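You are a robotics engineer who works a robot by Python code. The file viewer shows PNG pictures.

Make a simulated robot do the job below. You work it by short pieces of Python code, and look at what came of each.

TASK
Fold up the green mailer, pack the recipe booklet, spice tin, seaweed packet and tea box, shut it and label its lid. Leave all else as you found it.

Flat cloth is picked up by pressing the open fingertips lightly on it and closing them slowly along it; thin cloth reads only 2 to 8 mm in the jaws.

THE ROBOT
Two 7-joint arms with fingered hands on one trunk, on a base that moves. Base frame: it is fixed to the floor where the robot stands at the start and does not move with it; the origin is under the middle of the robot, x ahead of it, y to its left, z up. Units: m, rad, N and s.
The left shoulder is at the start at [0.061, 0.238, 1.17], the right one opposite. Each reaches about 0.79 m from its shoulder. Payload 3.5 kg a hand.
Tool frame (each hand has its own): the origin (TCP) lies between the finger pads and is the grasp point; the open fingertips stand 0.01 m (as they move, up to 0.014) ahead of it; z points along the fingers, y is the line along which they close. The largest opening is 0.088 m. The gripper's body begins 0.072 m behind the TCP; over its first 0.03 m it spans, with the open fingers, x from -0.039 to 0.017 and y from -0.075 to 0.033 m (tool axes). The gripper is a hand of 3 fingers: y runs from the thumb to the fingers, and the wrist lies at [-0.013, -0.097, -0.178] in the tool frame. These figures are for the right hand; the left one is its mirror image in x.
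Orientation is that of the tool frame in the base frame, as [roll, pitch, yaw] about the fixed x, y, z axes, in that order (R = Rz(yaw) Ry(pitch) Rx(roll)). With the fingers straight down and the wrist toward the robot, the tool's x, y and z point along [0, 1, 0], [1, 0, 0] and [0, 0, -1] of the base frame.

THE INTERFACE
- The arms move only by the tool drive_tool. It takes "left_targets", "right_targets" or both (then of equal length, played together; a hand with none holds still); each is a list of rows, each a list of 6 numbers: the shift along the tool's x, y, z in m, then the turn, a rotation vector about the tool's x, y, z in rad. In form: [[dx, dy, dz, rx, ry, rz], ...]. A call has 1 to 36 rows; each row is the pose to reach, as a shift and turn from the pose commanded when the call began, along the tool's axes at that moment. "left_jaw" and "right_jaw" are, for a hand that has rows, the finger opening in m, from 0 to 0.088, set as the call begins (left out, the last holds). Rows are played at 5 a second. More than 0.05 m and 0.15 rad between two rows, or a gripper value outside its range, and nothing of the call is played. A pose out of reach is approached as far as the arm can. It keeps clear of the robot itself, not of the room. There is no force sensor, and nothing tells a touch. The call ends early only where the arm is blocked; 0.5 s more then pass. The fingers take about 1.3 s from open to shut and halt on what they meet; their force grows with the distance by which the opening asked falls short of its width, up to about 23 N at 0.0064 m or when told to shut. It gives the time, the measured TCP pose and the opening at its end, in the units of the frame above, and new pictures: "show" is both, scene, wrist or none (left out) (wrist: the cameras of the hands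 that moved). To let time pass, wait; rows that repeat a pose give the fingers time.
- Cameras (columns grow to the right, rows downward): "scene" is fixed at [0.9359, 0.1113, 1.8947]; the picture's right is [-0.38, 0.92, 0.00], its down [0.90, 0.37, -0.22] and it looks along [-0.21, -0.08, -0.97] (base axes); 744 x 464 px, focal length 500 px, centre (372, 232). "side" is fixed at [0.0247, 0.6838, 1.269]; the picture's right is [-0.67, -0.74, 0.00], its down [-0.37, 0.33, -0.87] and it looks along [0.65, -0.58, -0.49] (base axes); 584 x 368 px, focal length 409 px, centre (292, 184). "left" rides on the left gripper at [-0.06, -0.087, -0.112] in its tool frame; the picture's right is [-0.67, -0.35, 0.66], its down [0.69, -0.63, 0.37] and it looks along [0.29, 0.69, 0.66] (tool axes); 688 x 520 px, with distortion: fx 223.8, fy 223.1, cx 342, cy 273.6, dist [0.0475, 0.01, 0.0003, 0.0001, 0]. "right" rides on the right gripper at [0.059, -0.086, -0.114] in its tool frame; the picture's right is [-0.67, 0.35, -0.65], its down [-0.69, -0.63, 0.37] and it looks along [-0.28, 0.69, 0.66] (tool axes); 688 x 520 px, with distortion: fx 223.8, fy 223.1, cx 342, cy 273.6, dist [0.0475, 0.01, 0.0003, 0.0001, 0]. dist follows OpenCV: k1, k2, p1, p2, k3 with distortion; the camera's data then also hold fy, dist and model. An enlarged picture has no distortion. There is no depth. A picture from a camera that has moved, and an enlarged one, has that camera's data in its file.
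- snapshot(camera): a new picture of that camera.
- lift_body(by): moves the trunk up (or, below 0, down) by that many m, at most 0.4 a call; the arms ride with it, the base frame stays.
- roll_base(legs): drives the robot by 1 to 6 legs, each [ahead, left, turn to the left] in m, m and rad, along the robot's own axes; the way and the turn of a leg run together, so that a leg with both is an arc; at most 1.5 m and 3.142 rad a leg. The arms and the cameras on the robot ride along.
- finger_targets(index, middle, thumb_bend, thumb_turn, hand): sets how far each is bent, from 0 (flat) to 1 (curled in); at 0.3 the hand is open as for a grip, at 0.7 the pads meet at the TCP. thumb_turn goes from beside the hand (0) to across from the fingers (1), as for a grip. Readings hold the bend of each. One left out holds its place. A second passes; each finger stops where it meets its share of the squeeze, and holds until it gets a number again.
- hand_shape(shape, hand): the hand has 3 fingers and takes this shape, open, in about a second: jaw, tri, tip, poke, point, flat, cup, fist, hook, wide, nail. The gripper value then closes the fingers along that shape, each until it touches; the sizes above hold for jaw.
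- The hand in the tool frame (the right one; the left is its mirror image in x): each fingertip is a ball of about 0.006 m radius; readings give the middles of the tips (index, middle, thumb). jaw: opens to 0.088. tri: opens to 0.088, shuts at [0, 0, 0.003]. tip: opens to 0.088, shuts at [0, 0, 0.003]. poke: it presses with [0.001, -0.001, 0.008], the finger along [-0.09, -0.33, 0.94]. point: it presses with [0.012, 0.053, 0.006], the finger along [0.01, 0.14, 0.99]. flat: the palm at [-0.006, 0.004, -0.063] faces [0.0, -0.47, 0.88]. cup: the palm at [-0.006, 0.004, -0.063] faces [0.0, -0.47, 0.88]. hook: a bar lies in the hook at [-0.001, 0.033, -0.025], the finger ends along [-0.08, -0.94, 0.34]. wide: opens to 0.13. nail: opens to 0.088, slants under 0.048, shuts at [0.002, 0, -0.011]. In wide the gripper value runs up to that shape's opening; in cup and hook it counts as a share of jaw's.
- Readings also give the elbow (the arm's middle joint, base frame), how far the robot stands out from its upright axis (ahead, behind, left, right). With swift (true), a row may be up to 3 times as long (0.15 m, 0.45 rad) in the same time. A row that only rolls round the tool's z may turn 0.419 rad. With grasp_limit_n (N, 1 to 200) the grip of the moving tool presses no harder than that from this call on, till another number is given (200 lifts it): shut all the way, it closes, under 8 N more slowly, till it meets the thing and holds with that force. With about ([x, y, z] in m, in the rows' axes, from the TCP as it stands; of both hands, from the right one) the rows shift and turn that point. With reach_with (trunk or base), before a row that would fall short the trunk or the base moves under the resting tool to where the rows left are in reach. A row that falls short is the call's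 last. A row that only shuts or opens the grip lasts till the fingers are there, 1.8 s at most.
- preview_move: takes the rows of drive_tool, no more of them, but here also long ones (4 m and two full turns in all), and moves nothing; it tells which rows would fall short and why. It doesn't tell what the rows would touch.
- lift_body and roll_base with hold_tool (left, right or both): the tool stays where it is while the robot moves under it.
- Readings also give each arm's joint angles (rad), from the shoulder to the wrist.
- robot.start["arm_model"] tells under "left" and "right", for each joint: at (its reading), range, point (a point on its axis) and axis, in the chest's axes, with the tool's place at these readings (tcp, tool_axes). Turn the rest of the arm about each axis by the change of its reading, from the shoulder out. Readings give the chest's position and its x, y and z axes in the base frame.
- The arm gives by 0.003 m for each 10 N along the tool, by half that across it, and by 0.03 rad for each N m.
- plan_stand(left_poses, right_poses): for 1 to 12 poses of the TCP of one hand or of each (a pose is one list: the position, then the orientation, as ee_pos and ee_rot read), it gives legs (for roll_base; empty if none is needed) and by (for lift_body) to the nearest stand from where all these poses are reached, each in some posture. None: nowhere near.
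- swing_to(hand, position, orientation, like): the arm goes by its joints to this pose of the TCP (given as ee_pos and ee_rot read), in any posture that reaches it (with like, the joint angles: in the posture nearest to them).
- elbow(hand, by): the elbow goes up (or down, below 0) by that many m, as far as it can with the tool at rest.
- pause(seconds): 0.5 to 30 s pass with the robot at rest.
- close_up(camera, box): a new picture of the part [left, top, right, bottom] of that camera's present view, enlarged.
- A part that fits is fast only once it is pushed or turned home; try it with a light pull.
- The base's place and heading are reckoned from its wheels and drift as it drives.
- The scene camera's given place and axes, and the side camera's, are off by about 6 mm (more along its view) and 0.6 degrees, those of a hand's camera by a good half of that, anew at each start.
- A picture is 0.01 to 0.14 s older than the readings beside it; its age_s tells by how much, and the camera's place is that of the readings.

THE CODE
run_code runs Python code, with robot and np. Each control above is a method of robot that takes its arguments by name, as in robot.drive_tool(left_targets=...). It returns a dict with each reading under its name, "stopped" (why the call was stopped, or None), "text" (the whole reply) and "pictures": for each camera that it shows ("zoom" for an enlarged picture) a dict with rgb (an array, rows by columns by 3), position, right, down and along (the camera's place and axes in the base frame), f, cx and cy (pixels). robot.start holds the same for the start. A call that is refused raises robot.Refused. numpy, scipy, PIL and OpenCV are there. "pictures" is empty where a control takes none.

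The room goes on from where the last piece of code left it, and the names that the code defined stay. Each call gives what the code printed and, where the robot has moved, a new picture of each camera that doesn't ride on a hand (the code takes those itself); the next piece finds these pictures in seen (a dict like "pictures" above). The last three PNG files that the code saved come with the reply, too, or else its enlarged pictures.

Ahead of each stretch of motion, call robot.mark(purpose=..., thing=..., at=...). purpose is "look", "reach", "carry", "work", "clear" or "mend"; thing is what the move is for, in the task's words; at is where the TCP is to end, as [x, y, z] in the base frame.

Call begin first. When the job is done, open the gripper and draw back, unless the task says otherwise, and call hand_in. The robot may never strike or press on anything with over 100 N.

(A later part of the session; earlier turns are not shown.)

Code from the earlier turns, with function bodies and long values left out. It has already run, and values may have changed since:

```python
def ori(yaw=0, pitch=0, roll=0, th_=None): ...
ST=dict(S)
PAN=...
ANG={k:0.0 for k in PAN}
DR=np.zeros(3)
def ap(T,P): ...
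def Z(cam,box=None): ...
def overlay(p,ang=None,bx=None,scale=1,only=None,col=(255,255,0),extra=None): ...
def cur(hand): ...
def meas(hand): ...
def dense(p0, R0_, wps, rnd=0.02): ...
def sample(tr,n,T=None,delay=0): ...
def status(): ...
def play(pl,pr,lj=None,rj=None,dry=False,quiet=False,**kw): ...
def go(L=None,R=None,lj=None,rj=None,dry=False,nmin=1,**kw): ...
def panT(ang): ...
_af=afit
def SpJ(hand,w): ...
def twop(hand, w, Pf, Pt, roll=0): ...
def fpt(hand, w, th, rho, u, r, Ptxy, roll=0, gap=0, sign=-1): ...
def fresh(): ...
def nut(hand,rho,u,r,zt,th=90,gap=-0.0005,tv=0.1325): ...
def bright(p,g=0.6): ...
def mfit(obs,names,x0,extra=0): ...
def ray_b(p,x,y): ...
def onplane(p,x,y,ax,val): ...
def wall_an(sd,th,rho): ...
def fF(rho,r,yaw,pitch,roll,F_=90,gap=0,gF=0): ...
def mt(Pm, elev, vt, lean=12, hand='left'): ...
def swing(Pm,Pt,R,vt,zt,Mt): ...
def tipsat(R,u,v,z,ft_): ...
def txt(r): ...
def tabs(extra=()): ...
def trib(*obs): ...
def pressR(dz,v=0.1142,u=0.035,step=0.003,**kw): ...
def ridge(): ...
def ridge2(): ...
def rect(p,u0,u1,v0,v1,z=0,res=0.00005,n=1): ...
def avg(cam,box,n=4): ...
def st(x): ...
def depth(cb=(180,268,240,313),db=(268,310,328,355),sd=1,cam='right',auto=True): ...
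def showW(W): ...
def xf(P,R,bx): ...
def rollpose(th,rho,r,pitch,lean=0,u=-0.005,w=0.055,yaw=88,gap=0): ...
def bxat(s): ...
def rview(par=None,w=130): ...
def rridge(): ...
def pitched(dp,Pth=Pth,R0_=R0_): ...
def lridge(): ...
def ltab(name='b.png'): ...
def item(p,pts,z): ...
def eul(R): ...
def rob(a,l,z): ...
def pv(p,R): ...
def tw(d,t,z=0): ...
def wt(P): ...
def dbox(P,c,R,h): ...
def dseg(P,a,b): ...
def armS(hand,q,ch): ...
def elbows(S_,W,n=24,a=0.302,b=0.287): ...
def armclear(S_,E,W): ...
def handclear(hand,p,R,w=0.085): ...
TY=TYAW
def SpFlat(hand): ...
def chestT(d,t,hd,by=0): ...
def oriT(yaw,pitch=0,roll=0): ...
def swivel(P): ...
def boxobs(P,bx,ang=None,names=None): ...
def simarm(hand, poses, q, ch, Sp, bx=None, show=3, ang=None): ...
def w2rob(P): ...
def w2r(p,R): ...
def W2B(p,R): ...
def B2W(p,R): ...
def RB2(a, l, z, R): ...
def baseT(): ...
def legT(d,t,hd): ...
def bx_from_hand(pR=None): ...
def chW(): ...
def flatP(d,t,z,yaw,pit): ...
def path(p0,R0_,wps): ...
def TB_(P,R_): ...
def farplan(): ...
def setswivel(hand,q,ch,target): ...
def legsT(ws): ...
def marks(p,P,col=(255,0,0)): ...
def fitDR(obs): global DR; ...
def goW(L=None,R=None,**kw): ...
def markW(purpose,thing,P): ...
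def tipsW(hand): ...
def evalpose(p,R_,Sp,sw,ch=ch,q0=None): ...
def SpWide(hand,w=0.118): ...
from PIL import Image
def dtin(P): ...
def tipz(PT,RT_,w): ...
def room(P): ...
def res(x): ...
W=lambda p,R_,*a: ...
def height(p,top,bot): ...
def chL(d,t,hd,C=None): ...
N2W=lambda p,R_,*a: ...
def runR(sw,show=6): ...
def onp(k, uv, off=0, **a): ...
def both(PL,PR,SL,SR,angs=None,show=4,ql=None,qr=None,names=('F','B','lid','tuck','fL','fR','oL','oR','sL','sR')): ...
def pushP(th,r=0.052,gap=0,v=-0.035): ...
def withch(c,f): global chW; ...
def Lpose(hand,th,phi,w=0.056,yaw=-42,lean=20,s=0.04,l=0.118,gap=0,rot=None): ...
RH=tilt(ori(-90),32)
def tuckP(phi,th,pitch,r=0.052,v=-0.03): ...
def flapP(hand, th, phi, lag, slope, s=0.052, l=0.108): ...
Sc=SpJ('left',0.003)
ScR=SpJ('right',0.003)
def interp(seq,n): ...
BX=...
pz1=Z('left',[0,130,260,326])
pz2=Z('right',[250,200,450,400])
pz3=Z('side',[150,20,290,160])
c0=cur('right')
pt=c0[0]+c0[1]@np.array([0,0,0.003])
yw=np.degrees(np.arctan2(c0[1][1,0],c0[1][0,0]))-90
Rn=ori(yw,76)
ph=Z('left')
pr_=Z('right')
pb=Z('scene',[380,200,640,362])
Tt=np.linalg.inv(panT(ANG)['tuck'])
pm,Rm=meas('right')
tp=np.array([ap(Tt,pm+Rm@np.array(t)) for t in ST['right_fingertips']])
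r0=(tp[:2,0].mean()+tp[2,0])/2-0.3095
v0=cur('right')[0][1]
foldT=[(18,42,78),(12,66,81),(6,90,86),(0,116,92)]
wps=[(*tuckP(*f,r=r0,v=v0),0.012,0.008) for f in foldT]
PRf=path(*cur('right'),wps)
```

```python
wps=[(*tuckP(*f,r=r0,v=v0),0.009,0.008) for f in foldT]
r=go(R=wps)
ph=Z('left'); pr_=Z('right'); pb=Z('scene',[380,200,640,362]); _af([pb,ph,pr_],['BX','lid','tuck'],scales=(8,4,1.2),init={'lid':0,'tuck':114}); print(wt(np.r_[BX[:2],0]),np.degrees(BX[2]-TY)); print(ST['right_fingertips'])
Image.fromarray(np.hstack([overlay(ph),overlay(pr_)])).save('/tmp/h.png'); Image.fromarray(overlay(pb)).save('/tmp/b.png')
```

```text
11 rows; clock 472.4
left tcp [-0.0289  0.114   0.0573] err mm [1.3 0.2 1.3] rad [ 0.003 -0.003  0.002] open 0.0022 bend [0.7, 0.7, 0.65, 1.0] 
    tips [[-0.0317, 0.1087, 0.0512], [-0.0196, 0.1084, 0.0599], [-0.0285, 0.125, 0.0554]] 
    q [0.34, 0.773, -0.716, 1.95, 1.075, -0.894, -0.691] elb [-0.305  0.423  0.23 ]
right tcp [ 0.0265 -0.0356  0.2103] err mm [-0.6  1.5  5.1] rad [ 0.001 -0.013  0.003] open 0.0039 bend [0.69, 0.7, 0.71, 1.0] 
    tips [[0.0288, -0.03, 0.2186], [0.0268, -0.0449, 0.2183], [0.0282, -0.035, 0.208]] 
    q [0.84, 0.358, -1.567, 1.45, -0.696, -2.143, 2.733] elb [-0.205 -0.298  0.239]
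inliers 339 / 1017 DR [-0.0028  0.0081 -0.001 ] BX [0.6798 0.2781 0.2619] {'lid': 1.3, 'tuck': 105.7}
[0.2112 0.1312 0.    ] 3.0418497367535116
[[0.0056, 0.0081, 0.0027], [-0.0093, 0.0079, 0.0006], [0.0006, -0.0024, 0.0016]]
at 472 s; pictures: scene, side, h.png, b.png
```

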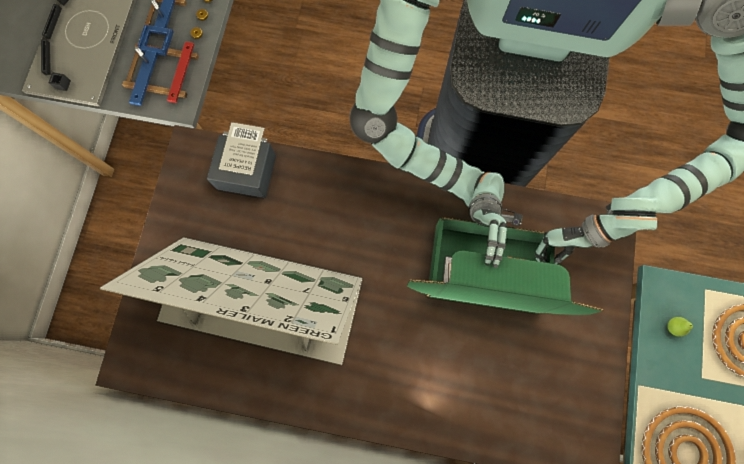

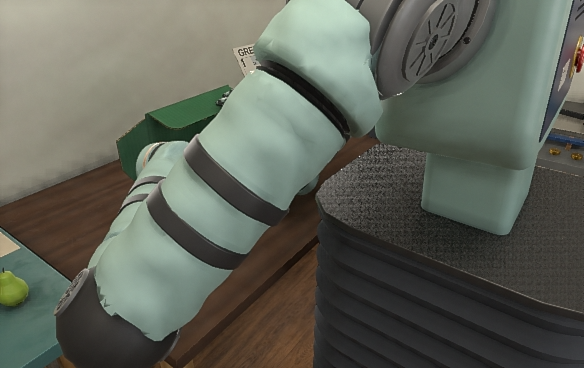

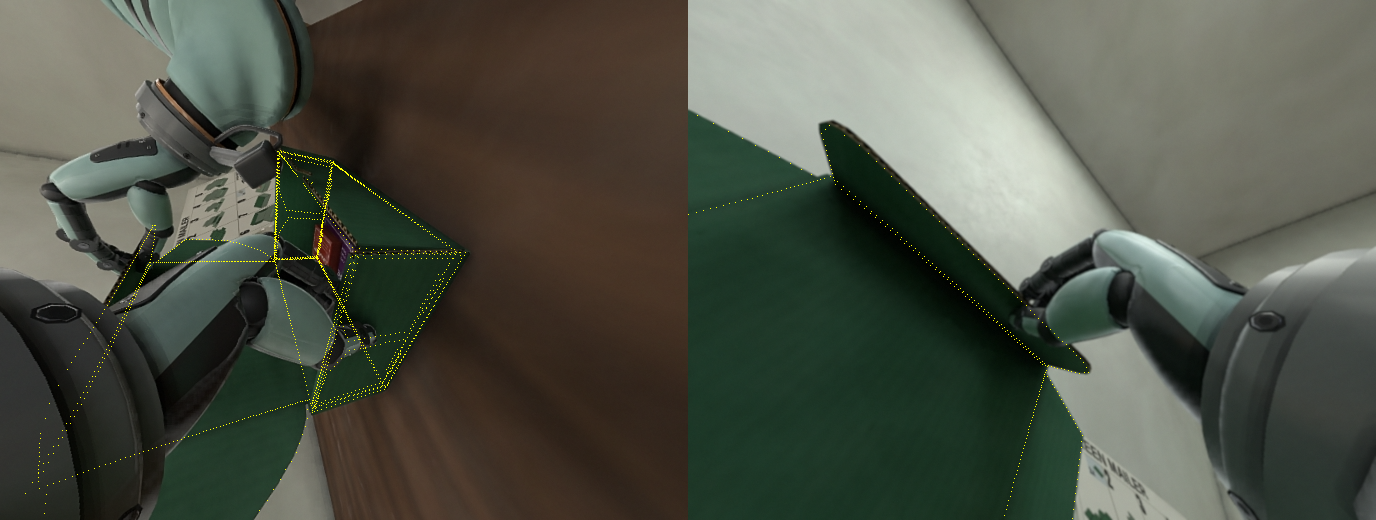

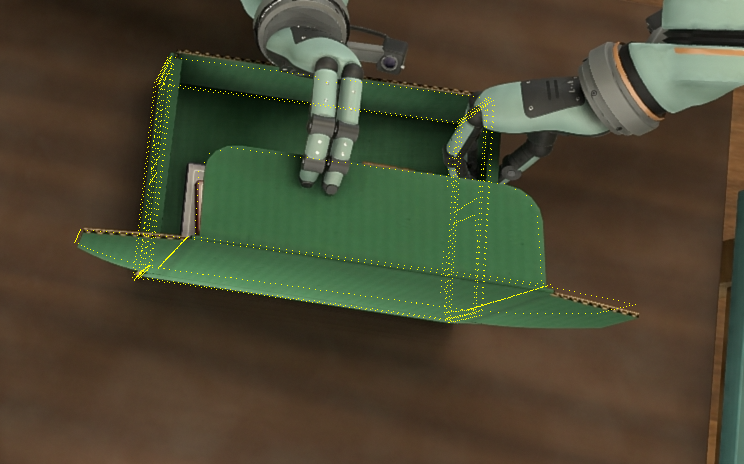

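```python
_af([pb,ph,pr_],['BX','lid','tuck','fL','fR'],scales=(3,1.2)); ANG['fL']=ANG['fR']=0
Tt=np.linalg.inv(panT(ANG)['tuck']); pm,Rm=meas('right'); tp=np.array([ap(Tt,pm+Rm@np.array(t)) for t in ST['right_fingertips']]); print(tp.round(4), ST['chest position'])
r1=(tp[:2,0].mean()+tp[2,0])/2-0.3095; print(r1, tuckP(ANG['lid'],ANG['tuck'],92,r=r1,v=v0)[0], tuckP(0,120,92,r=r1,v=v0)[0], cur('right')[0], pm)
```

```text
inliers 360 / 1018 DR [-0.0028  0.0081 -0.001 ] BX [0.68   0.278  0.2652] {'lid': 1.6, 'tuck': 106.0, 'fL': -8.1, 'fR': 0.3}
[[ 0.3589 -0.0264 -0.0058]
 [ 0.3614 -0.0412 -0.0063]
 [ 0.3628 -0.0314  0.004 ]] [0.2223, 0.1802, 1.2293]
0.05196293440919625 [ 0.0221 -0.0372  0.2133] [ 0.031  -0.0372  0.2032] [ 0.0242 -0.0335  0.2053] [ 0.0236 -0.0319  0.2103]
at 472 s; pictures: none, as the robot has not moved
```

```python
ANG['lid']=3
S30L=SpJ('left',0.034); S30R=SpJ('right',0.034)
def mk(y,z): y=np.array(y,float); z=np.array(z,float); z/=np.linalg.norm(z); y-=y@z*z; y/=np.linalg.norm(y); return np.c_[np.cross(y,z),y,z]
fR0=flapP('right',0,3,-22,40,s=0.046,l=0.102); fL0=flapP('left',0,3,-22,40,s=0.046,l=0.102); print(fR0[0],fR0[1].round(2))
preR=(fR0[0]-0.04*fR0[1][:,2],fR0[1]); preL=(fL0[0]-0.04*fL0[1][:,2],fL0[1])
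segR=[(tuckP(3,72,80,r=0.06,v=v0)[0]+[0,0,-0.012],ori(0,80),0.02,0.015),
      (np.array([-0.03,-0.07,0.25]),mk([0.45,0.45,0.77],[0.85,0.0,-0.5]),0.046,0.05),
      (np.array([-0.03,-0.15,0.25]),mk([0.15,0.95,0.2],[0.7,0.03,-0.7]),0.046,0.06),
      (np.array([0.03,-0.205,0.235]),mk([-0.6,0.8,0],[0.55,0.4,-0.72]),0.046,0.04),
      (*preR,0.046)]
segL=[(cur('left')[0]+[-0.022,0.004,0.04],RH,0.025,0.02),(np.array([-0.02,0.19,0.18]),mk([-0.35,-0.94,0],[0.6,-0.22,-0.76]),0.046,0.05),(np.array([0.04,0.205,0.22]),mk([-0.75,-0.66,0],[0.47,-0.53,-0.7]),0.046,0.03),(*preL,0.04)]
tr=dense(*cur('right'),segR); tl=dense(*cur('left'),segL); nR=int(np.ceil(tr[0][-1])); nL=int(np.ceil(tl[0][-1])); print(nR,nL)
PR=sample(tr,nR); PL=sample(tl,nR,T=nL,delay=nR-nL)
ql1,qr1=both(PL,PR,S30L,S30R,angs=[{'tuck':max(54,100-12*i)} for i in range(nR)],show=3)
```

```text
[ 0.0728 -0.1606  0.178 ] [[-0.24 -0.93  0.29]
 [-0.6   0.37  0.71]
 [-0.77  0.   -0.64]]
26 13
0  | l e0.000 sw-59 mg0.59 [ 0.3  0.8 -0.7  1.9  1.1 -0.9 -0.7] | r e0.000 sw75 mg0.31 [ 0.8  0.4 -1.6  1.5 -0.7 -2.1  2.7]
3  | l e0.000 sw-59 mg0.59 [ 0.3  0.8 -0.7  1.9  1.1 -0.9 -0.7] | r e0.000 sw76 mg0.50 [ 0.9  0.5 -1.6  1.8 -0.5 -2.1  2.5]
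6  | l e0.000 sw-59 mg0.59 [ 0.3  0.8 -0.7  1.9  1.1 -0.9 -0.7] | r e0.000 sw88 mg0.36 [ 1.   0.7 -1.7  2.2 -0.3 -1.9  2.2]
9  | l e0.000 sw-59 mg0.59 [ 0.3  0.8 -0.7  1.9  1.1 -0.9 -0.7] | r e0.000 sw107 mg0.14 [ 1.3  1.  -1.9  2.4 -0.2 -1.6  2. ]
12  | l e0.000 sw-59 mg0.59 [ 0.3  0.8 -0.7  1.9  1.1 -0.9 -0.7] | r e0.000 sw124 mg0.13 [ 1.7  1.2 -2.1  2.4 -0.3 -1.   1.8]
15  | l e0.000 sw-64 mg0.38 [ 0.3  0.9 -0.6  2.1  1.2 -1.  -0.6] | r e0.000 sw127 mg0.28 [ 1.8  1.3 -2.2  2.2 -0.8 -0.4  1.7]
18  | l e0.000 sw-78 mg0.53 [ 0.5  1.2 -0.6  2.   2.  -0.9 -1.5] | r e0.000 sw96 mg0.63 [ 1.   1.3 -1.1  1.9 -1.   0.7  1. ]
21  | l e0.000 sw-72 mg0.34 [ 0.7  1.1 -0.6  1.6  2.5 -1.5 -1.8] | r e0.000 sw92 mg1.04 [ 1.1  1.1 -1.1  1.5 -1.   1.3  0.3]
24  | l e0.000 sw-67 mg0.11 [ 0.9  0.9 -0.6  1.2  2.8 -1.9 -2. ] | r e0.000 sw94 mg0.92 [ 1.2  0.9 -1.3  1.  -1.2  1.8 -0.3]
25  | l e0.000 sw-64 mg0.09 [ 0.9  0.8 -0.6  1.1  2.8 -2.  -2. ] | r e0.000 sw95 mg0.83 [ 1.2  0.8 -1.3  0.9 -1.2  1.9 -0.5]
{'l:F': (0.0195, 12, 12), 'l:fL': (0.015, 25, 9), 'l:oL': (0.0117, 12, 9), 'l:sL': (0.0128, 14, 19), 'r:F': (0.0296, 0, 38), 'r:tuck': (-0.0052, 3, 19), 'r:fR': (0.015, 25, 9)}
at 472 s; pictures: none, as the robot has not moved
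```

```python
SS,LL=0.046,0.102
fR0=flapP('right',0,3,-26,48,s=SS,l=LL); fL0=flapP('left',0,3,-26,48,s=SS,l=LL)
preR=(fR0[0]-0.035*fR0[1][:,2],fR0[1]); preL=(fL0[0]-0.035*fL0[1][:,2],fL0[1])
segR=[(tuckP(3,74,75,r=0.06,v=v0)[0]+[0,0,-0.009],ori(0,75),0.02,0.015),
      (np.array([-0.03,-0.04,0.265]),ori(10,35),0.046,0.05),
      (np.array([-0.02,-0.10,0.27]),ori(55,0,-5),0.046,0.08),
      (np.array([0.02,-0.17,0.25]),ori(110,0,-18),0.046,0.06),
      (*preR,0.046)]
segL=[(cur('left')[0]+[-0.022,0.004,0.04],RH,0.025,0.02),(np.array([-0.02,0.17,0.18]),mk([-0.35,-0.94,0],[0.5,-0.2,-0.84]),0.046,0.05),(np.array([0.04,0.19,0.225]),mk([-0.75,-0.66,0],[0.4,-0.45,-0.8]),0.046,0.03),(*preL,0.04)]
tr=dense(*cur('right'),segR); tl=dense(*cur('left'),segL); nR=int(np.ceil(tr[0][-1])); nL=int(np.ceil(tl[0][-1])); print(nR,nL)
PR=sample(tr,nR); PL=sample(tl,nR,T=nL,delay=nR-nL)
ql1,qr1=both(PL,PR,S30L,S30R,angs=[{'tuck':max(54,100-12*i)} for i in range(nR)],show=4)
seqF=[(0,3,-26,48),(15,5,-42,48),(45,5,-25,42),(75,5,-3,35),(102,5,19,28),(102,26,19,20),(102,49,19,12)]
fi=interp(seqF,25)
both([flapP('left',*f,s=SS,l=LL) for f in fi],[flapP('right',*f,s=SS,l=LL) for f in fi],Sc,ScR,ql=ql1,qr=qr1,angs=[{'lid':f[1],'fL':f[0],'fR':f[0],'tuck':55} for f in fi]);
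```

```text
32 12
0  | l e0.000 sw-59 mg0.59 [ 0.3  0.8 -0.7  1.9  1.1 -0.9 -0.7] | r e0.000 sw75 mg0.31 [ 0.8  0.4 -1.6  1.5 -0.7 -2.1  2.7]
4  | l e0.000 sw-59 mg0.59 [ 0.3  0.8 -0.7  1.9  1.1 -0.9 -0.7] | r e0.000 sw75 mg0.53 [ 0.9  0.5 -1.5  1.8 -0.5 -2.   2.5]
8  | l e0.000 sw-59 mg0.59 [ 0.3  0.8 -0.7  1.9  1.1 -0.9 -0.7] | r e0.000 sw73 mg0.26 [ 1.   0.7 -1.4  2.2  0.1 -1.9  2.1]
12  | l e0.000 sw-59 mg0.59 [ 0.3  0.8 -0.7  1.9  1.1 -0.9 -0.7] | r e0.000 sw85 mg0.15 [ 1.2  0.9 -1.2  2.4  0.7 -1.5  1.7]
16  | l e0.000 sw-59 mg0.59 [ 0.3  0.8 -0.7  1.9  1.1 -0.9 -0.7] | r e0.000 sw99 mg0.37 [ 1.5  1.1 -1.4  2.1  1.3 -0.9  0.8]
20  | l e0.000 sw-58 mg0.52 [ 0.3  0.8 -0.7  2.   1.1 -0.9 -0.6] | r e0.000 sw99 mg0.60 [ 1.4  1.2 -1.3  1.9  2.  -0.8 -0.4]
24  | l e0.000 sw-75 mg0.49 [ 0.5  1.1 -0.6  2.   1.8 -1.  -1.1] | r e0.000 sw92 mg0.40 [ 1.2  1.1 -1.2  1.6  2.5 -1.2 -1.2]
28  | l e0.000 sw-71 mg0.34 [ 0.8  1.  -0.6  1.5  2.5 -1.6 -1.7] | r e0.000 sw82 mg0.14 [ 1.1  0.9 -1.   1.3  2.7 -1.6 -1.8]
31  | l e0.000 sw-68 mg0.17 [ 0.9  0.9 -0.7  1.2  2.7 -1.9 -1.9] | r e0.000 sw71 mg0.07 [ 1.1  0.7 -0.8  1.   2.8 -2.  -2. ]
{'l:F': (0.0195, 19, 12), 'l:fL': (0.0106, 31, 9), 'l:oL': (0.0117, 19, 9), 'l:sL': (0.0134, 21, 19), 'r:F': (0.028, 0, 38), 'r:tuck': (-0.0063, 3, 28), 'r:fR': (0.01, 30, 9)}
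0  | l e0.000 sw-65 mg0.24 [ 0.9  0.8 -0.7  1.1  2.6 -1.9 -1.9] | r e0.000 sw69 mg0.13 [ 1.1  0.6 -0.8  0.8  2.7 -2.  -2. ]
4  | l e0.000 sw-68 mg0.73 [ 0.7  0.9 -0.6  1.6  2.1 -1.2 -1.6] | r e0.000 sw71 mg0.58 [ 0.8  0.9 -0.8  1.5  2.3 -1.2 -1.8]
8  | l e0.000 sw-68 mg0.61 [ 0.5  1.  -0.6  1.9  1.7 -0.8 -1.4] | r e0.000 sw73 mg0.73 [ 0.7  1.  -0.8  1.8  1.9 -0.8 -1.6]
12  | l e0.000 sw-61 mg0.46 [ 0.4  0.9 -0.6  2.   1.2 -0.7 -1.1] | r e0.000 sw70 mg0.57 [ 0.6  0.9 -0.8  1.9  1.4 -0.6 -1.2]
16  | l e0.000 sw-48 mg0.43 [ 0.3  0.7 -0.5  2.1  0.8 -0.8 -1. ] | r e0.000 sw58 mg0.52 [ 0.4  0.8 -0.7  2.   1.  -0.6 -1.1]
20  | l e0.000 sw-44 mg0.41 [ 0.1  0.6 -0.5  2.1  0.6 -0.5 -1.2] | r e0.000 sw54 mg0.49 [ 0.3  0.7 -0.7  2.   0.8 -0.4 -1.2]
24  | l e0.000 sw-43 mg0.52 [-0.   0.6 -0.6  2.   0.5 -0.2 -1.4] | r e0.000 sw54 mg0.59 [ 0.2  0.7 -0.7  1.9  0.6 -0.1 -1.4]
{'l:F': (0.0287, 24, 2), 'l:lid': (0.0283, 4, 26), 'l:tuck': (0.0124, 24, 31), 'l:fL': (-0.006, 4, 29), 'l:oL': (0.0263, 24, 6), 'l:sL': (0.025, 24, 6), 'r:F': (0.0287, 24, 2), 'r:lid': (0.0283, 4, 26), 'r:tuck': (0.0124, 24, 31), 'r:fR': (-0.006, 4, 29), 'r:oR': (0.0263, 24, 6), 'r:sR': (0.025, 24, 6)}
at 472 s; pictures: none, as the robot has not moved
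```

```python
markW('clear','green mailer',B2W(*segR[1][:2])[0])
r=go(R=[(*segR[0][:2],0.02,0.015),segR[1][:3]],rj=0.034,quiet=True)
ph=Z('left'); pr_=Z('right'); pb=Z('scene',[380,200,640,362]); _af([pb,ph,pr_],['BX','lid','tuck'],scales=(8,4,1.2),init={'lid':8,'tuck':55}); _af([pb,ph,pr_],['BX','lid','tuck','fL','fR'],scales=(3,1.2)); print(wt(np.r_[BX[:2],0]),np.degrees(BX[2]-TY)); status()
Image.fromarray(np.hstack([overlay(ph),overlay(pr_)])).save('/tmp/h.png'); Image.fromarray(overlay(pb)).save('/tmp/b.png')
```

```text
inliers 387 / 1119 DR [-0.0028  0.0081 -0.001 ] BX [0.679  0.2788 0.2484] {'lid': 5.1, 'tuck': 55.7}
inliers 475 / 1119 DR [-0.0028  0.0081 -0.001 ] BX [0.6783 0.282  0.2395] {'lid': 5.5, 'tuck': 55.0, 'fL': -2.0, 'fR': -4.2}
[0.2104 0.1352 0.    ] 1.7556793297606657
left tcp [-0.0296  0.1142  0.0572] err mm [1.4 0.1 1.2] rad [ 0.003 -0.003  0.002] open 0.0022 bend [0.7, 0.7, 0.65, 1.0] 
    tips [[-0.0323, 0.1089, 0.0511], [-0.0202, 0.1085, 0.0598], [-0.029, 0.1252, 0.0553]] 
    q [0.339, 0.775, -0.714, 1.953, 1.075, -0.894, -0.689] elb [-0.306  0.425  0.232]
right tcp [-0.027  -0.0453  0.2663] err mm [ 1.2 -0.3  1.3] rad [-0.005 -0.001  0.003] open 0.0347 bend [0.54, 0.55, 0.54, 1.0] 
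    tips [[-0.0069, -0.0358, 0.2765], [-0.0056, -0.0502, 0.2773], [-0.0442, -0.0498, 0.2512]] 
    q [0.99, 0.693, -1.197, 2.374, 0.504, -1.943, 2.021] elb [-0.181 -0.381  0.322]
at 475 s; pictures: scene, side, h.png, b.png
```

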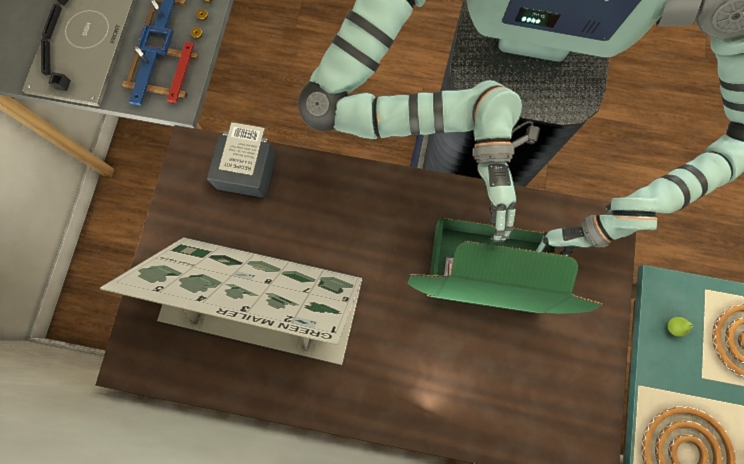

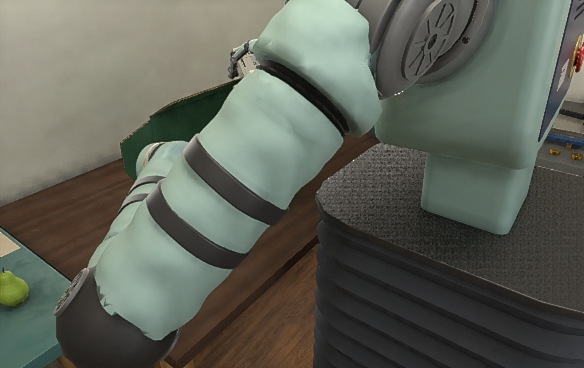

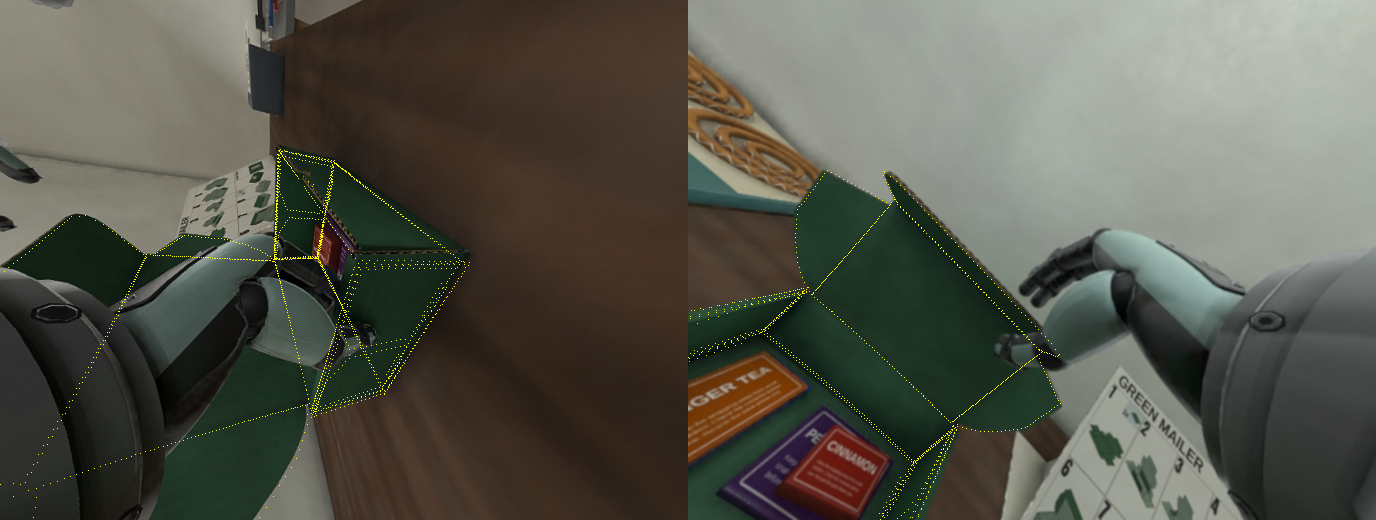

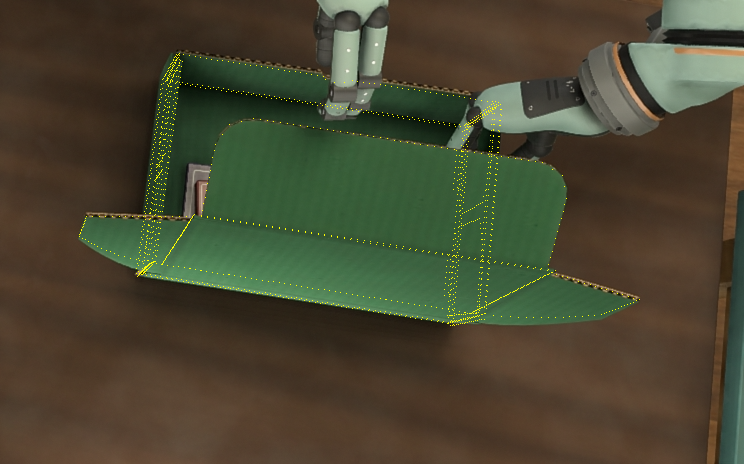

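```python
ANG['fL']=ANG['fR']=0
fR0=flapP('right',0,5,-26,48,s=SS,l=LL); fL0=flapP('left',0,5,-26,48,s=SS,l=LL)
preR=(fR0[0]-0.04*fR0[1][:,2],fR0[1]); preL=(fL0[0]-0.04*fL0[1][:,2],fL0[1])
segR=[(np.array([-0.03,-0.11,0.27]),ori(55,0,-5),0.046,0.08),(np.array([0.02,-0.175,0.25]),ori(110,0,-18),0.046,0.06),(*preR,0.046)]
segL[-1]=(*preL,0.04)
tr=dense(*cur('right'),segR); tl=dense(*cur('left'),segL); nR=int(np.ceil(tr[0][-1])); nL=int(np.ceil(tl[0][-1])); print(nR,nL)
PR=sample(tr,nR); PL=sample(tl,nR,T=nR-4,delay=4)
ql1,qr1=both(PL,PR,S30L,S30R,show=6)
```

```text
22 12
0  | l e0.000 sw-59 mg0.58 [ 0.3  0.8 -0.7  1.9  1.1 -0.9 -0.7] | r e0.000 sw73 mg0.14 [ 1.   0.7 -1.2  2.4  0.5 -1.9  2. ]
6  | l e0.000 sw-60 mg0.43 [ 0.3  0.8 -0.7  2.1  1.1 -1.  -0.6] | r e0.000 sw97 mg0.30 [ 1.4  1.2 -1.3  2.2  1.3 -1.   0.9]
12  | l e0.000 sw-75 mg0.61 [ 0.6  1.1 -0.6  1.9  2.1 -1.1 -1.3] | r e0.000 sw94 mg0.63 [ 1.3  1.2 -1.2  1.8  2.2 -1.  -0.8]
18  | l e0.000 sw-70 mg0.24 [ 0.9  0.9 -0.7  1.4  2.6 -1.8 -1.8] | r e0.000 sw83 mg0.16 [ 1.1  1.  -1.   1.4  2.7 -1.6 -1.8]
21  | l e0.000 sw-67 mg0.15 [ 0.9  0.9 -0.7  1.2  2.7 -2.  -1.9] | r e0.000 sw73 mg0.08 [ 1.1  0.8 -0.9  1.1  2.8 -1.9 -2. ]
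{'l:F': (0.0181, 3, 12), 'l:fL': (0.0143, 21, 9), 'l:oL': (0.0067, 3, 9), 'l:sL': (0.0093, 0, 5), 'r:tuck': (0.0063, 9, 28), 'r:fR': (0.0143, 21, 9)}
at 475 s; pictures: none, as the robot has not moved
```

```python
segR[0]=(np.array([-0.036,-0.12,0.272]),ori(55,0,-5),0.046,0.08); segR[1]=(np.array([0.015,-0.187,0.25]),ori(110,0,-18),0.046,0.06)
tr=dense(*cur('right'),segR); nR=int(np.ceil(tr[0][-1])); PR=sample(tr,nR); PL=sample(tl,nR,T=nR-4,delay=4)
markW('reach','green mailer',B2W(*fR0)[0])
r=play(PL,PR,lj=0.034)
ph=Z('left'); pr_=Z('right'); pb=Z('scene',[380,200,640,362]); pd=Z('side',[60,30,290,175]); _af([pb,ph,pr_,pd],['BX','lid','tuck','fL','fR'],scales=(6,3,1.2)); print(wt(np.r_[BX[:2],0]),np.degrees(BX[2]-TY))
Image.fromarray(np.hstack([overlay(ph),overlay(pr_)])).save('/tmp/h.png'); Image.fromarray(overlay(pb)).save('/tmp/b.png')
```

```text
22 rows; clock 480.1
left tcp [0.0565 0.1816 0.2086] err mm [-1.  -2.8  0.8] rad [ 0.003 -0.001 -0.006] open 0.0356 bend [0.55, 0.55, 0.52, 1.0] 
    tips [[0.0351, 0.1731, 0.2031], [0.0392, 0.1644, 0.2121], [0.0793, 0.1903, 0.2074]] 
    q [0.923, 0.874, -0.682, 1.229, 2.714, -1.943, -1.868] elb [-0.177  0.412  0.348]
right tcp [ 0.0587 -0.185   0.2094] err mm [ 1.2 -0.6  1.6] rad [ 0.004 -0.004  0.003] open 0.0347 bend [0.54, 0.55, 0.54, 1.0] 
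    tips [[0.0372, -0.1766, 0.2037], [0.042, -0.1675, 0.2137], [0.0806, -0.1933, 0.2084]] 
    q [1.035, 0.801, -0.799, 1.117, 2.754, -1.943, -1.929] elb [-0.181 -0.402  0.358]
inliers 406 / 1712 DR [-0.0028  0.0081 -0.001 ] BX [0.6776 0.2825 0.246 ] {'lid': 6.5, 'tuck': 169.2, 'fL': -2.2, 'fR': -3.7}
[0.2098 0.1359 0.    ] 2.1306054545530846
at 480 s; pictures: scene, side, h.png, b.png
```

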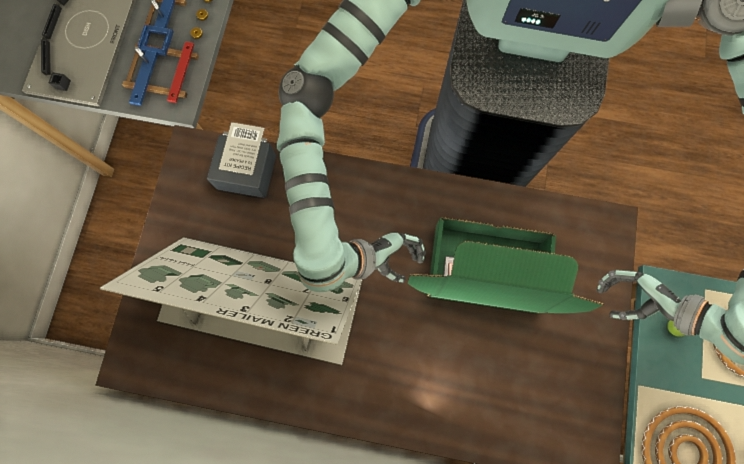

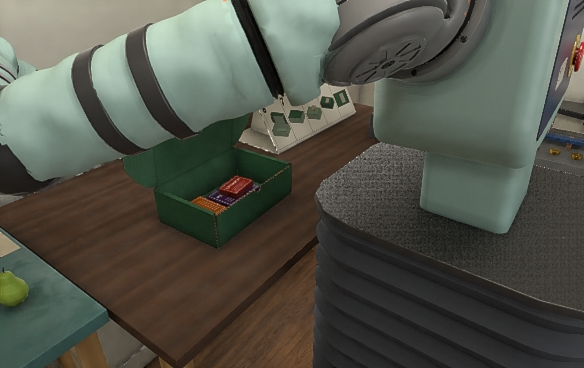

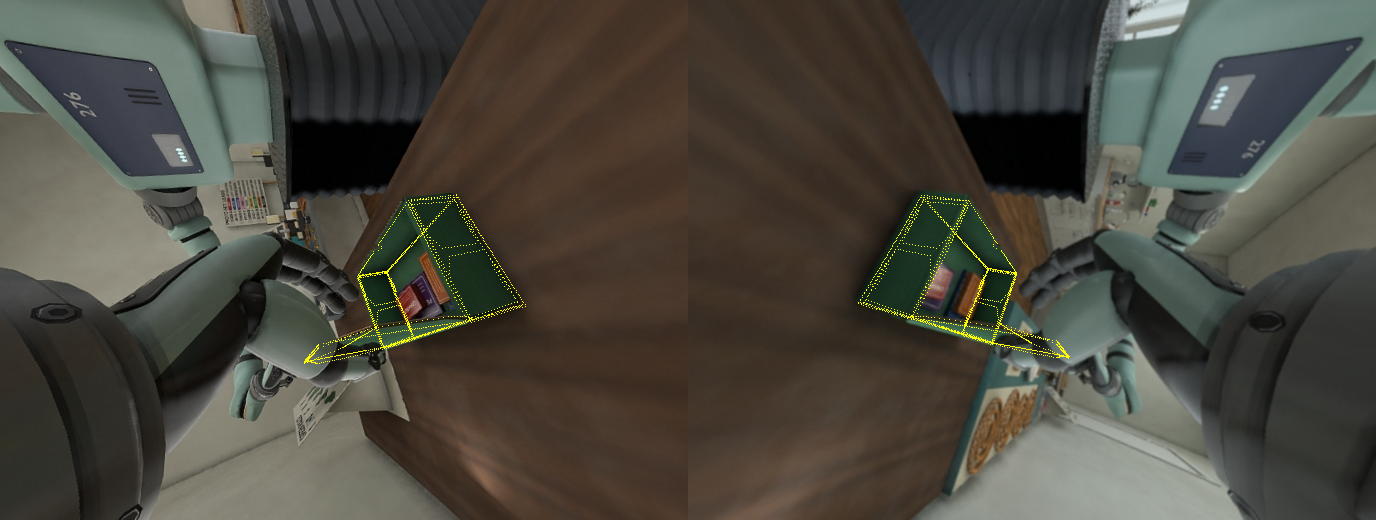

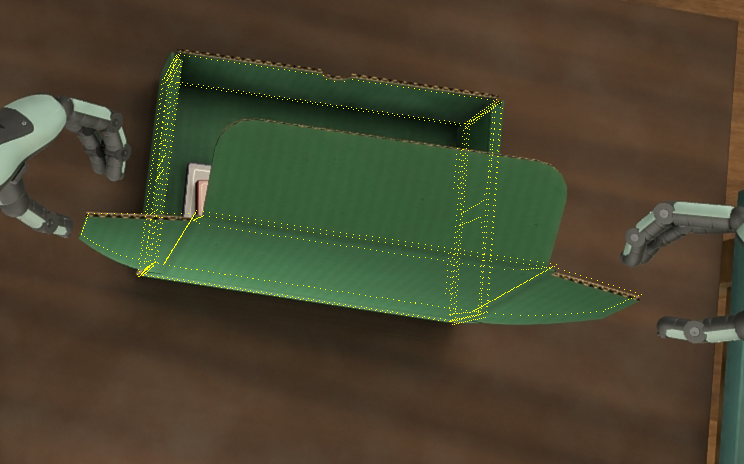

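```python
ANG['tuck']=55; ANG['fL']=ANG['fR']=0
_af([pb,pd],['BX','lid','tuck','fL','fR'],scales=(3,1.2)); b_=BX.copy()
pn=[k for k in PAN if k!='tuck']
phz=Z('left',[280,170,560,382]); prz=Z('right',[140,170,420,382])
for ps_ in([phz],[prz],[phz,prz]): _af(ps_,['BX','lid'],scales=(3,1.2),panels=pn,apply=False)
Image.fromarray(np.hstack([overlay({**phz,'rgb':bright(phz,0.7)}),overlay({**prz,'rgb':bright(prz,0.7)})])).save('/tmp/h.png')
```

```text
inliers 268 / 642 DR [-0.0028  0.0081 -0.001 ] BX [0.6779 0.2817 0.2442] {'lid': 10.6, 'tuck': 108.0, 'fL': -10.4, 'fR': -9.4}
inliers 121 / 527 DR [-0.0028  0.0081 -0.001 ] BX [0.6761 0.2809 0.2773] {'lid': 6.7}
inliers 117 / 532 DR [-0.0028  0.0081 -0.001 ] BX [0.6797 0.275  0.2287] {'lid': 6.9}
inliers 270 / 1062 DR [-0.0028  0.0081 -0.001 ] BX [0.6745 0.2779 0.2575] {'lid': 7.8}
at 480 s; pictures: h.png
```

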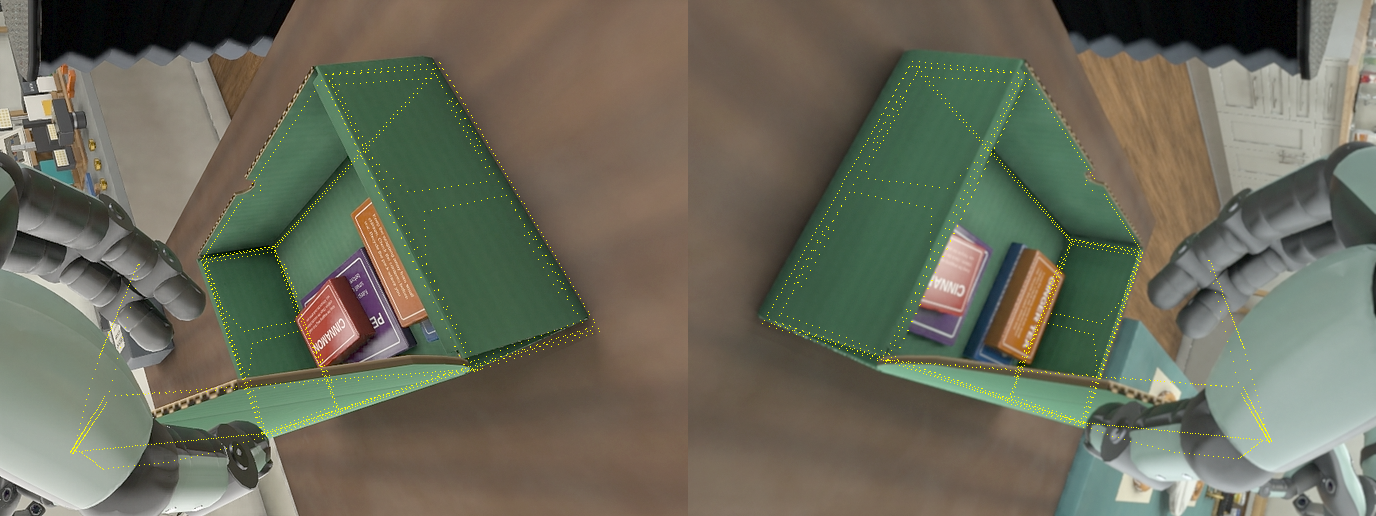

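```python
ANG.update({'tuck':55,'lid':5.5,'fL':0,'fR':0}); BX=np.array([0.6783,0.282,0.2395])
_af([pb],['BX','lid','tuck'],scales=(2,1.2))
DR_old=DR.copy()
_af([phz,prz,ph,pr_],['DR'],scales=(4,2,1.2),panels=pn); print(baseT()); status()
Image.fromarray(np.hstack([overlay({**phz,'rgb':bright(phz,0.7)}),overlay({**prz,'rgb':bright(prz,0.7)})])).save('/tmp/h.png'); Image.fromarray(overlay(pb)).save('/tmp/b.png')
```

```text
inliers 238 / 378 DR [-0.0028  0.0081 -0.001 ] BX [0.6776 0.2824 0.2435] {'lid': 4.7, 'tuck': 60.4}
inliers 444 / 2105 DR [-0.0049  0.0073  0.0067] BX [0.6776 0.2824 0.2435] {}
[-0.242  0.126 -0.717]
left tcp [0.0613 0.1799 0.2086] err mm [-1.  -2.8  0.8] rad [ 0.003 -0.001 -0.006] open 0.0356 bend [0.55, 0.55, 0.52, 1.0] 
    tips [[0.0398, 0.1717, 0.2031], [0.0439, 0.1629, 0.2121], [0.0842, 0.1884, 0.2074]] 
    q [0.923, 0.874, -0.682, 1.229, 2.714, -1.943, -1.868] elb [-0.169  0.413  0.348]
right tcp [ 0.0592 -0.1867  0.2094] err mm [ 1.2 -0.7  1.6] rad [ 0.004 -0.004  0.003] open 0.0347 bend [0.54, 0.55, 0.54, 1.0] 
    tips [[0.0378, -0.178, 0.2037], [0.0427, -0.169, 0.2137], [0.081, -0.1952, 0.2084]] 
    q [1.035, 0.801, -0.799, 1.117, 2.754, -1.943, -1.929] elb [-0.183 -0.401  0.358]
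at 480 s; pictures: h.png, b.png
```

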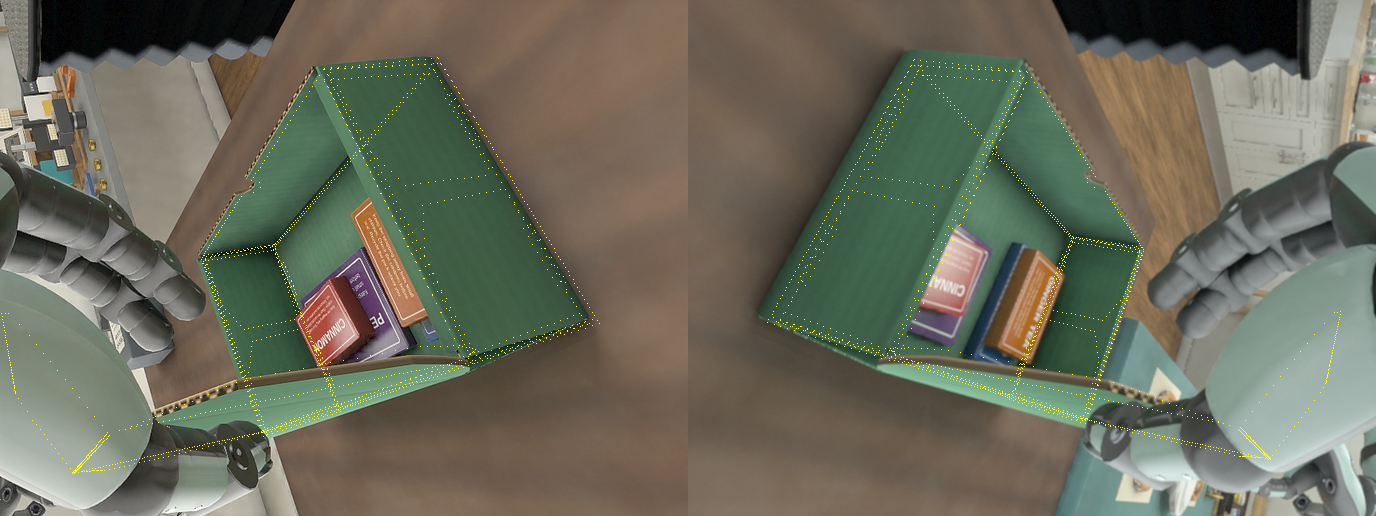

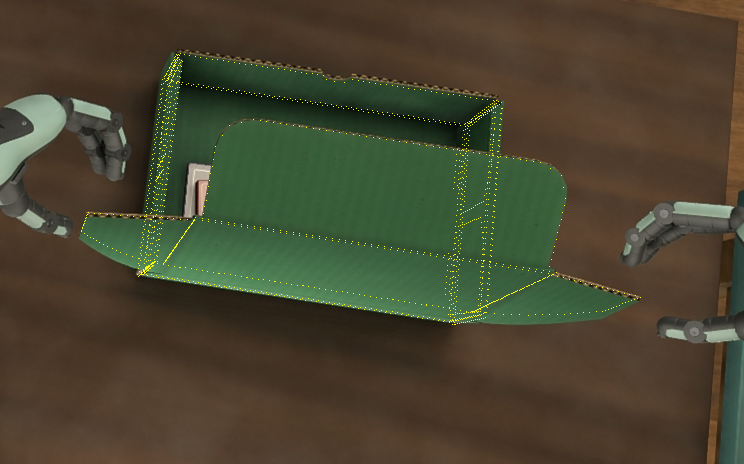

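```python
fR0=flapP('right',0,4.5,-26,48,s=SS,l=LL); fL0=flapP('left',0,4.5,-26,48,s=SS,l=LL)
markW('reach','green mailer',B2W(*fR0)[0])
r=go(L=[(*fL0,0.015)],R=[(*fR0,0.015)],quiet=True)
r=play([cur('left')],[cur('right')],lj=0.0,rj=0.0,grasp_limit_n=21)
def onflap():
    for h,k in(('left','fL'),('right','fR')):
        Tt=np.linalg.inv(panT(ANG)[k]); pm,Rm=meas(h); tp=np.array([ap(Tt,pm+Rm@np.array(t)) for t in ST[h+'_fingertips']]); print(h,'l,s,off',np.c_[tp[:,0]-0.1545,np.abs(tp[:,1])-0.1125,tp[:,2]].round(4).tolist(),np.round(ST[h+'_fingertips'],4).tolist())
pb=Z('scene',[380,200,640,362]); _af([pb],['BX','lid','fL','fR'],scales=(3,1.2)); onflap()
phz=Z('left',[240,200,480,400]); prz=Z('right',[200,200,440,400]); Image.fromarray(np.hstack([bright(phz,0.7),bright(prz,0.7)])).save('/tmp/h.png'); Image.fromarray(overlay(pb)).save('/tmp/b.png')
```

```text
1 rows; clock 483.8
left tcp [0.0721 0.1574 0.1797] err mm [ 2.  -2.9  1.6] rad [ 0.004 -0.004 -0.003] open 0.0009 bend [0.71, 0.69, 0.69, 1.0] 
    tips [[0.0695, 0.158, 0.1752], [0.069, 0.1448, 0.1851], [0.0794, 0.1586, 0.1791]] 
    q [0.915, 0.785, -0.688, 1.162, 2.62, -1.89, -1.918] elb [-0.166  0.39   0.334]
right tcp [ 0.0728 -0.1604  0.1804] err mm [ 2.7 -0.1  2.3] rad [0.002 0.003 0.001] open 0.002 bend [0.71, 0.69, 0.68, 1.0] 
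    tips [[0.0707, -0.1625, 0.1744], [0.0696, -0.1495, 0.1852], [0.0791, -0.1618, 0.1801]] 
    q [1.03, 0.661, -0.747, 0.983, 2.656, -1.977, -1.951] elb [-0.17  -0.369  0.342]
inliers 224 / 379 DR [-0.0049  0.0073  0.0067] BX [0.683  0.2842 0.2386] {'lid': 5.1, 'fL': 2.2, 'fR': 1.2}
left l,s,off [[0.1019, 0.0455, 0.004], [0.1119, 0.0324, 0.004], [0.105, 0.0458, -0.0062]] [[-0.0043, 0.0021, 0.0023], [0.011, 0.0082, 0.0026], [0.0011, -0.0071, 0.0019]]
right l,s,off [[0.101, 0.0502, 0.002], [0.1118, 0.0373, 0.0025], [0.1059, 0.0493, -0.0069]] [[0.0061, 0.001, 0.0026], [-0.0094, 0.0077, 0.0021], [-0.0009, -0.0063, 0.0012]]
at 484 s; pictures: scene, side, h.png, b.png
```

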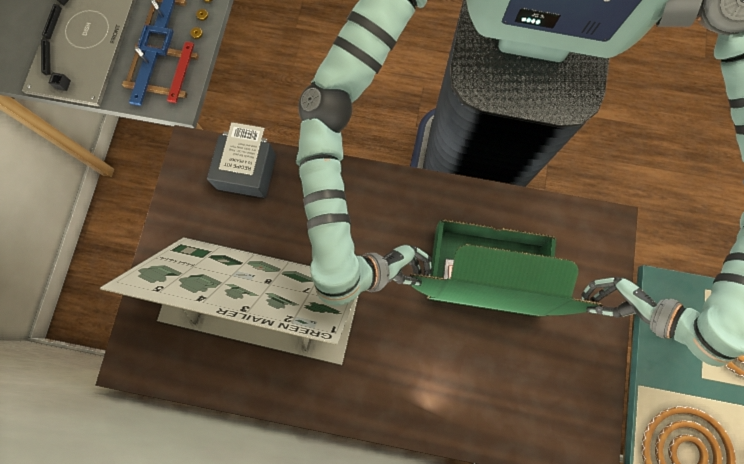

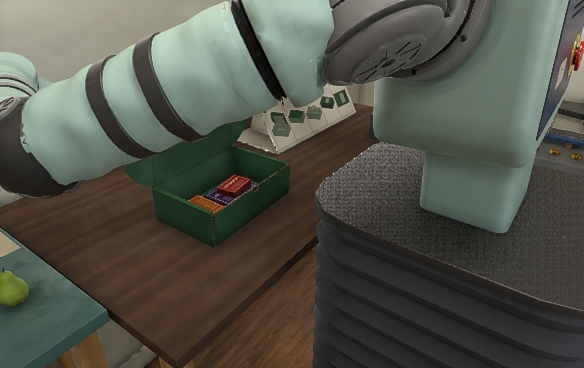

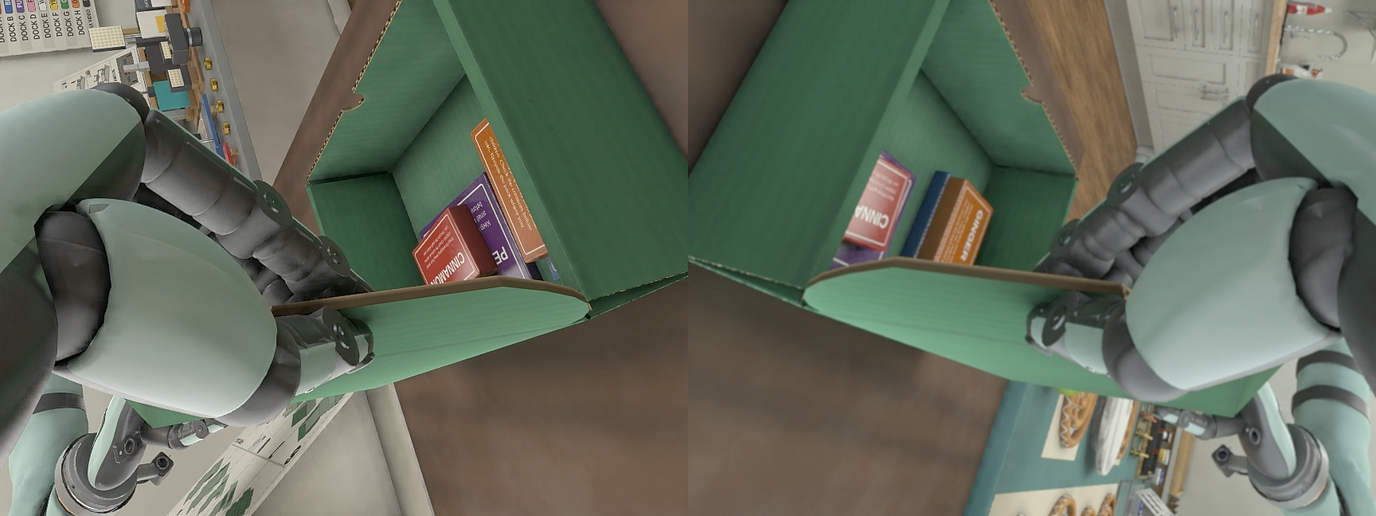

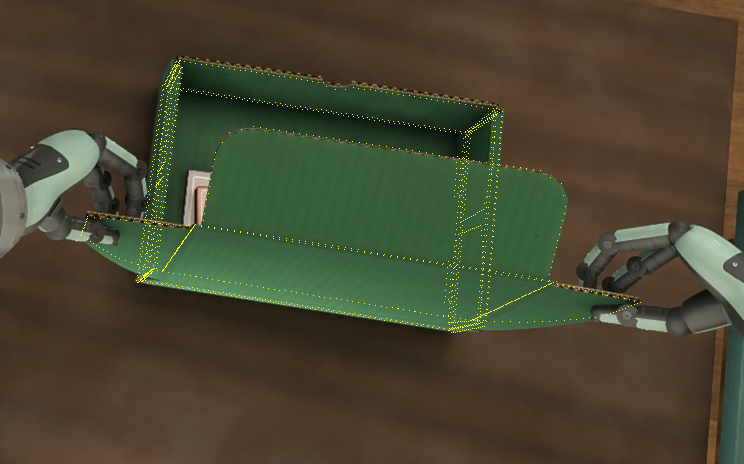

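```python
SH={'left':0.0445,'right':0.047}; LL=0.105
FP=lambda h,*f:flapP(h,*f,s=SH[h],l=LL)
off={h:cur(h)[0]-FP(h,2,5,-24,48)[0] for h in SH}; print(off)
def FW(h,seq,step): return [(FP(h,*f)[0]+off[h],FP(h,*f)[1],step,0.01) for f in seq]
markW('work','green mailer',B2W(*FP('right',102,5,19,28))[0])
seq1=[(12,5,-40,48),(25,5,-40,46),(40,5,-30,43)]
r=go(L=FW('left',seq1,0.03),R=FW('right',seq1,0.03))
pb=Z('scene',[380,200,640,362]); _af([pb],['BX','lid','fL','fR'],scales=(6,3,1.2),init={'fL':35,'fR':35}); onflap()
phz=Z('left',[240,200,480,400]); prz=Z('right',[200,200,440,400]); Image.fromarray(np.hstack([bright(phz,0.7),bright(prz,0.7)])).save('/tmp/h.png'); Image.fromarray(overlay(pb)).save('/tmp/b.png')
```

```text
{'left': array([-0.0037,  0.0014, -0.0028]), 'right': array([-0.0021,  0.0008, -0.0028])}
10 rows; clock 486.5
left tcp [0.0359 0.1465 0.1767] err mm [ 0.3 -2.2  1.1] rad [ 0.001 -0.002 -0.005] open 0.0009 bend [0.71, 0.66, 0.69, 1.0] 
    tips [[0.0353, 0.1469, 0.1712], [0.0402, 0.1337, 0.1823], [0.0417, 0.1509, 0.1778]] 
    q [0.508, 0.97, -0.562, 1.89, 1.766, -0.89, -1.398] elb [-0.265  0.458  0.293]
right tcp [ 0.0369 -0.149   0.1774] err mm [ 1.3 -0.5  2. ] rad [-0.     0.002  0.007] open 0.0018 bend [0.72, 0.67, 0.68, 1.0] 
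    tips [[0.0344, -0.1495, 0.1721], [0.0424, -0.1361, 0.1835], [0.043, -0.1546, 0.1773]] 
    q [0.616, 0.894, -0.637, 1.81, 1.805, -0.93, -1.435] elb [-0.276 -0.451  0.296]
inliers 226 / 363 DR [-0.0049  0.0073  0.0067] BX [0.6945 0.2933 0.2318] {'lid': 14.8, 'fL': 39.6, 'fR': 35.1}
left l,s,off [[0.1085, 0.0419, 0.0046], [0.118, 0.0269, 0.0072], [0.1132, 0.04, -0.0039]] [[-0.0045, -0.0002, 0.0033], [0.0099, 0.0105, 0.0024], [0.0034, -0.0061, 0.0022]]
right l,s,off [[0.1091, 0.0523, -0.0014], [0.1181, 0.0353, -0.0023], [0.1119, 0.051, -0.0122]] [[0.0056, 0.0004, 0.0018], [-0.011, 0.0102, 0.0029], [-0.0024, -0.0074, 0.0028]]
at 486 s; pictures: scene, side, h.png, b.png
```

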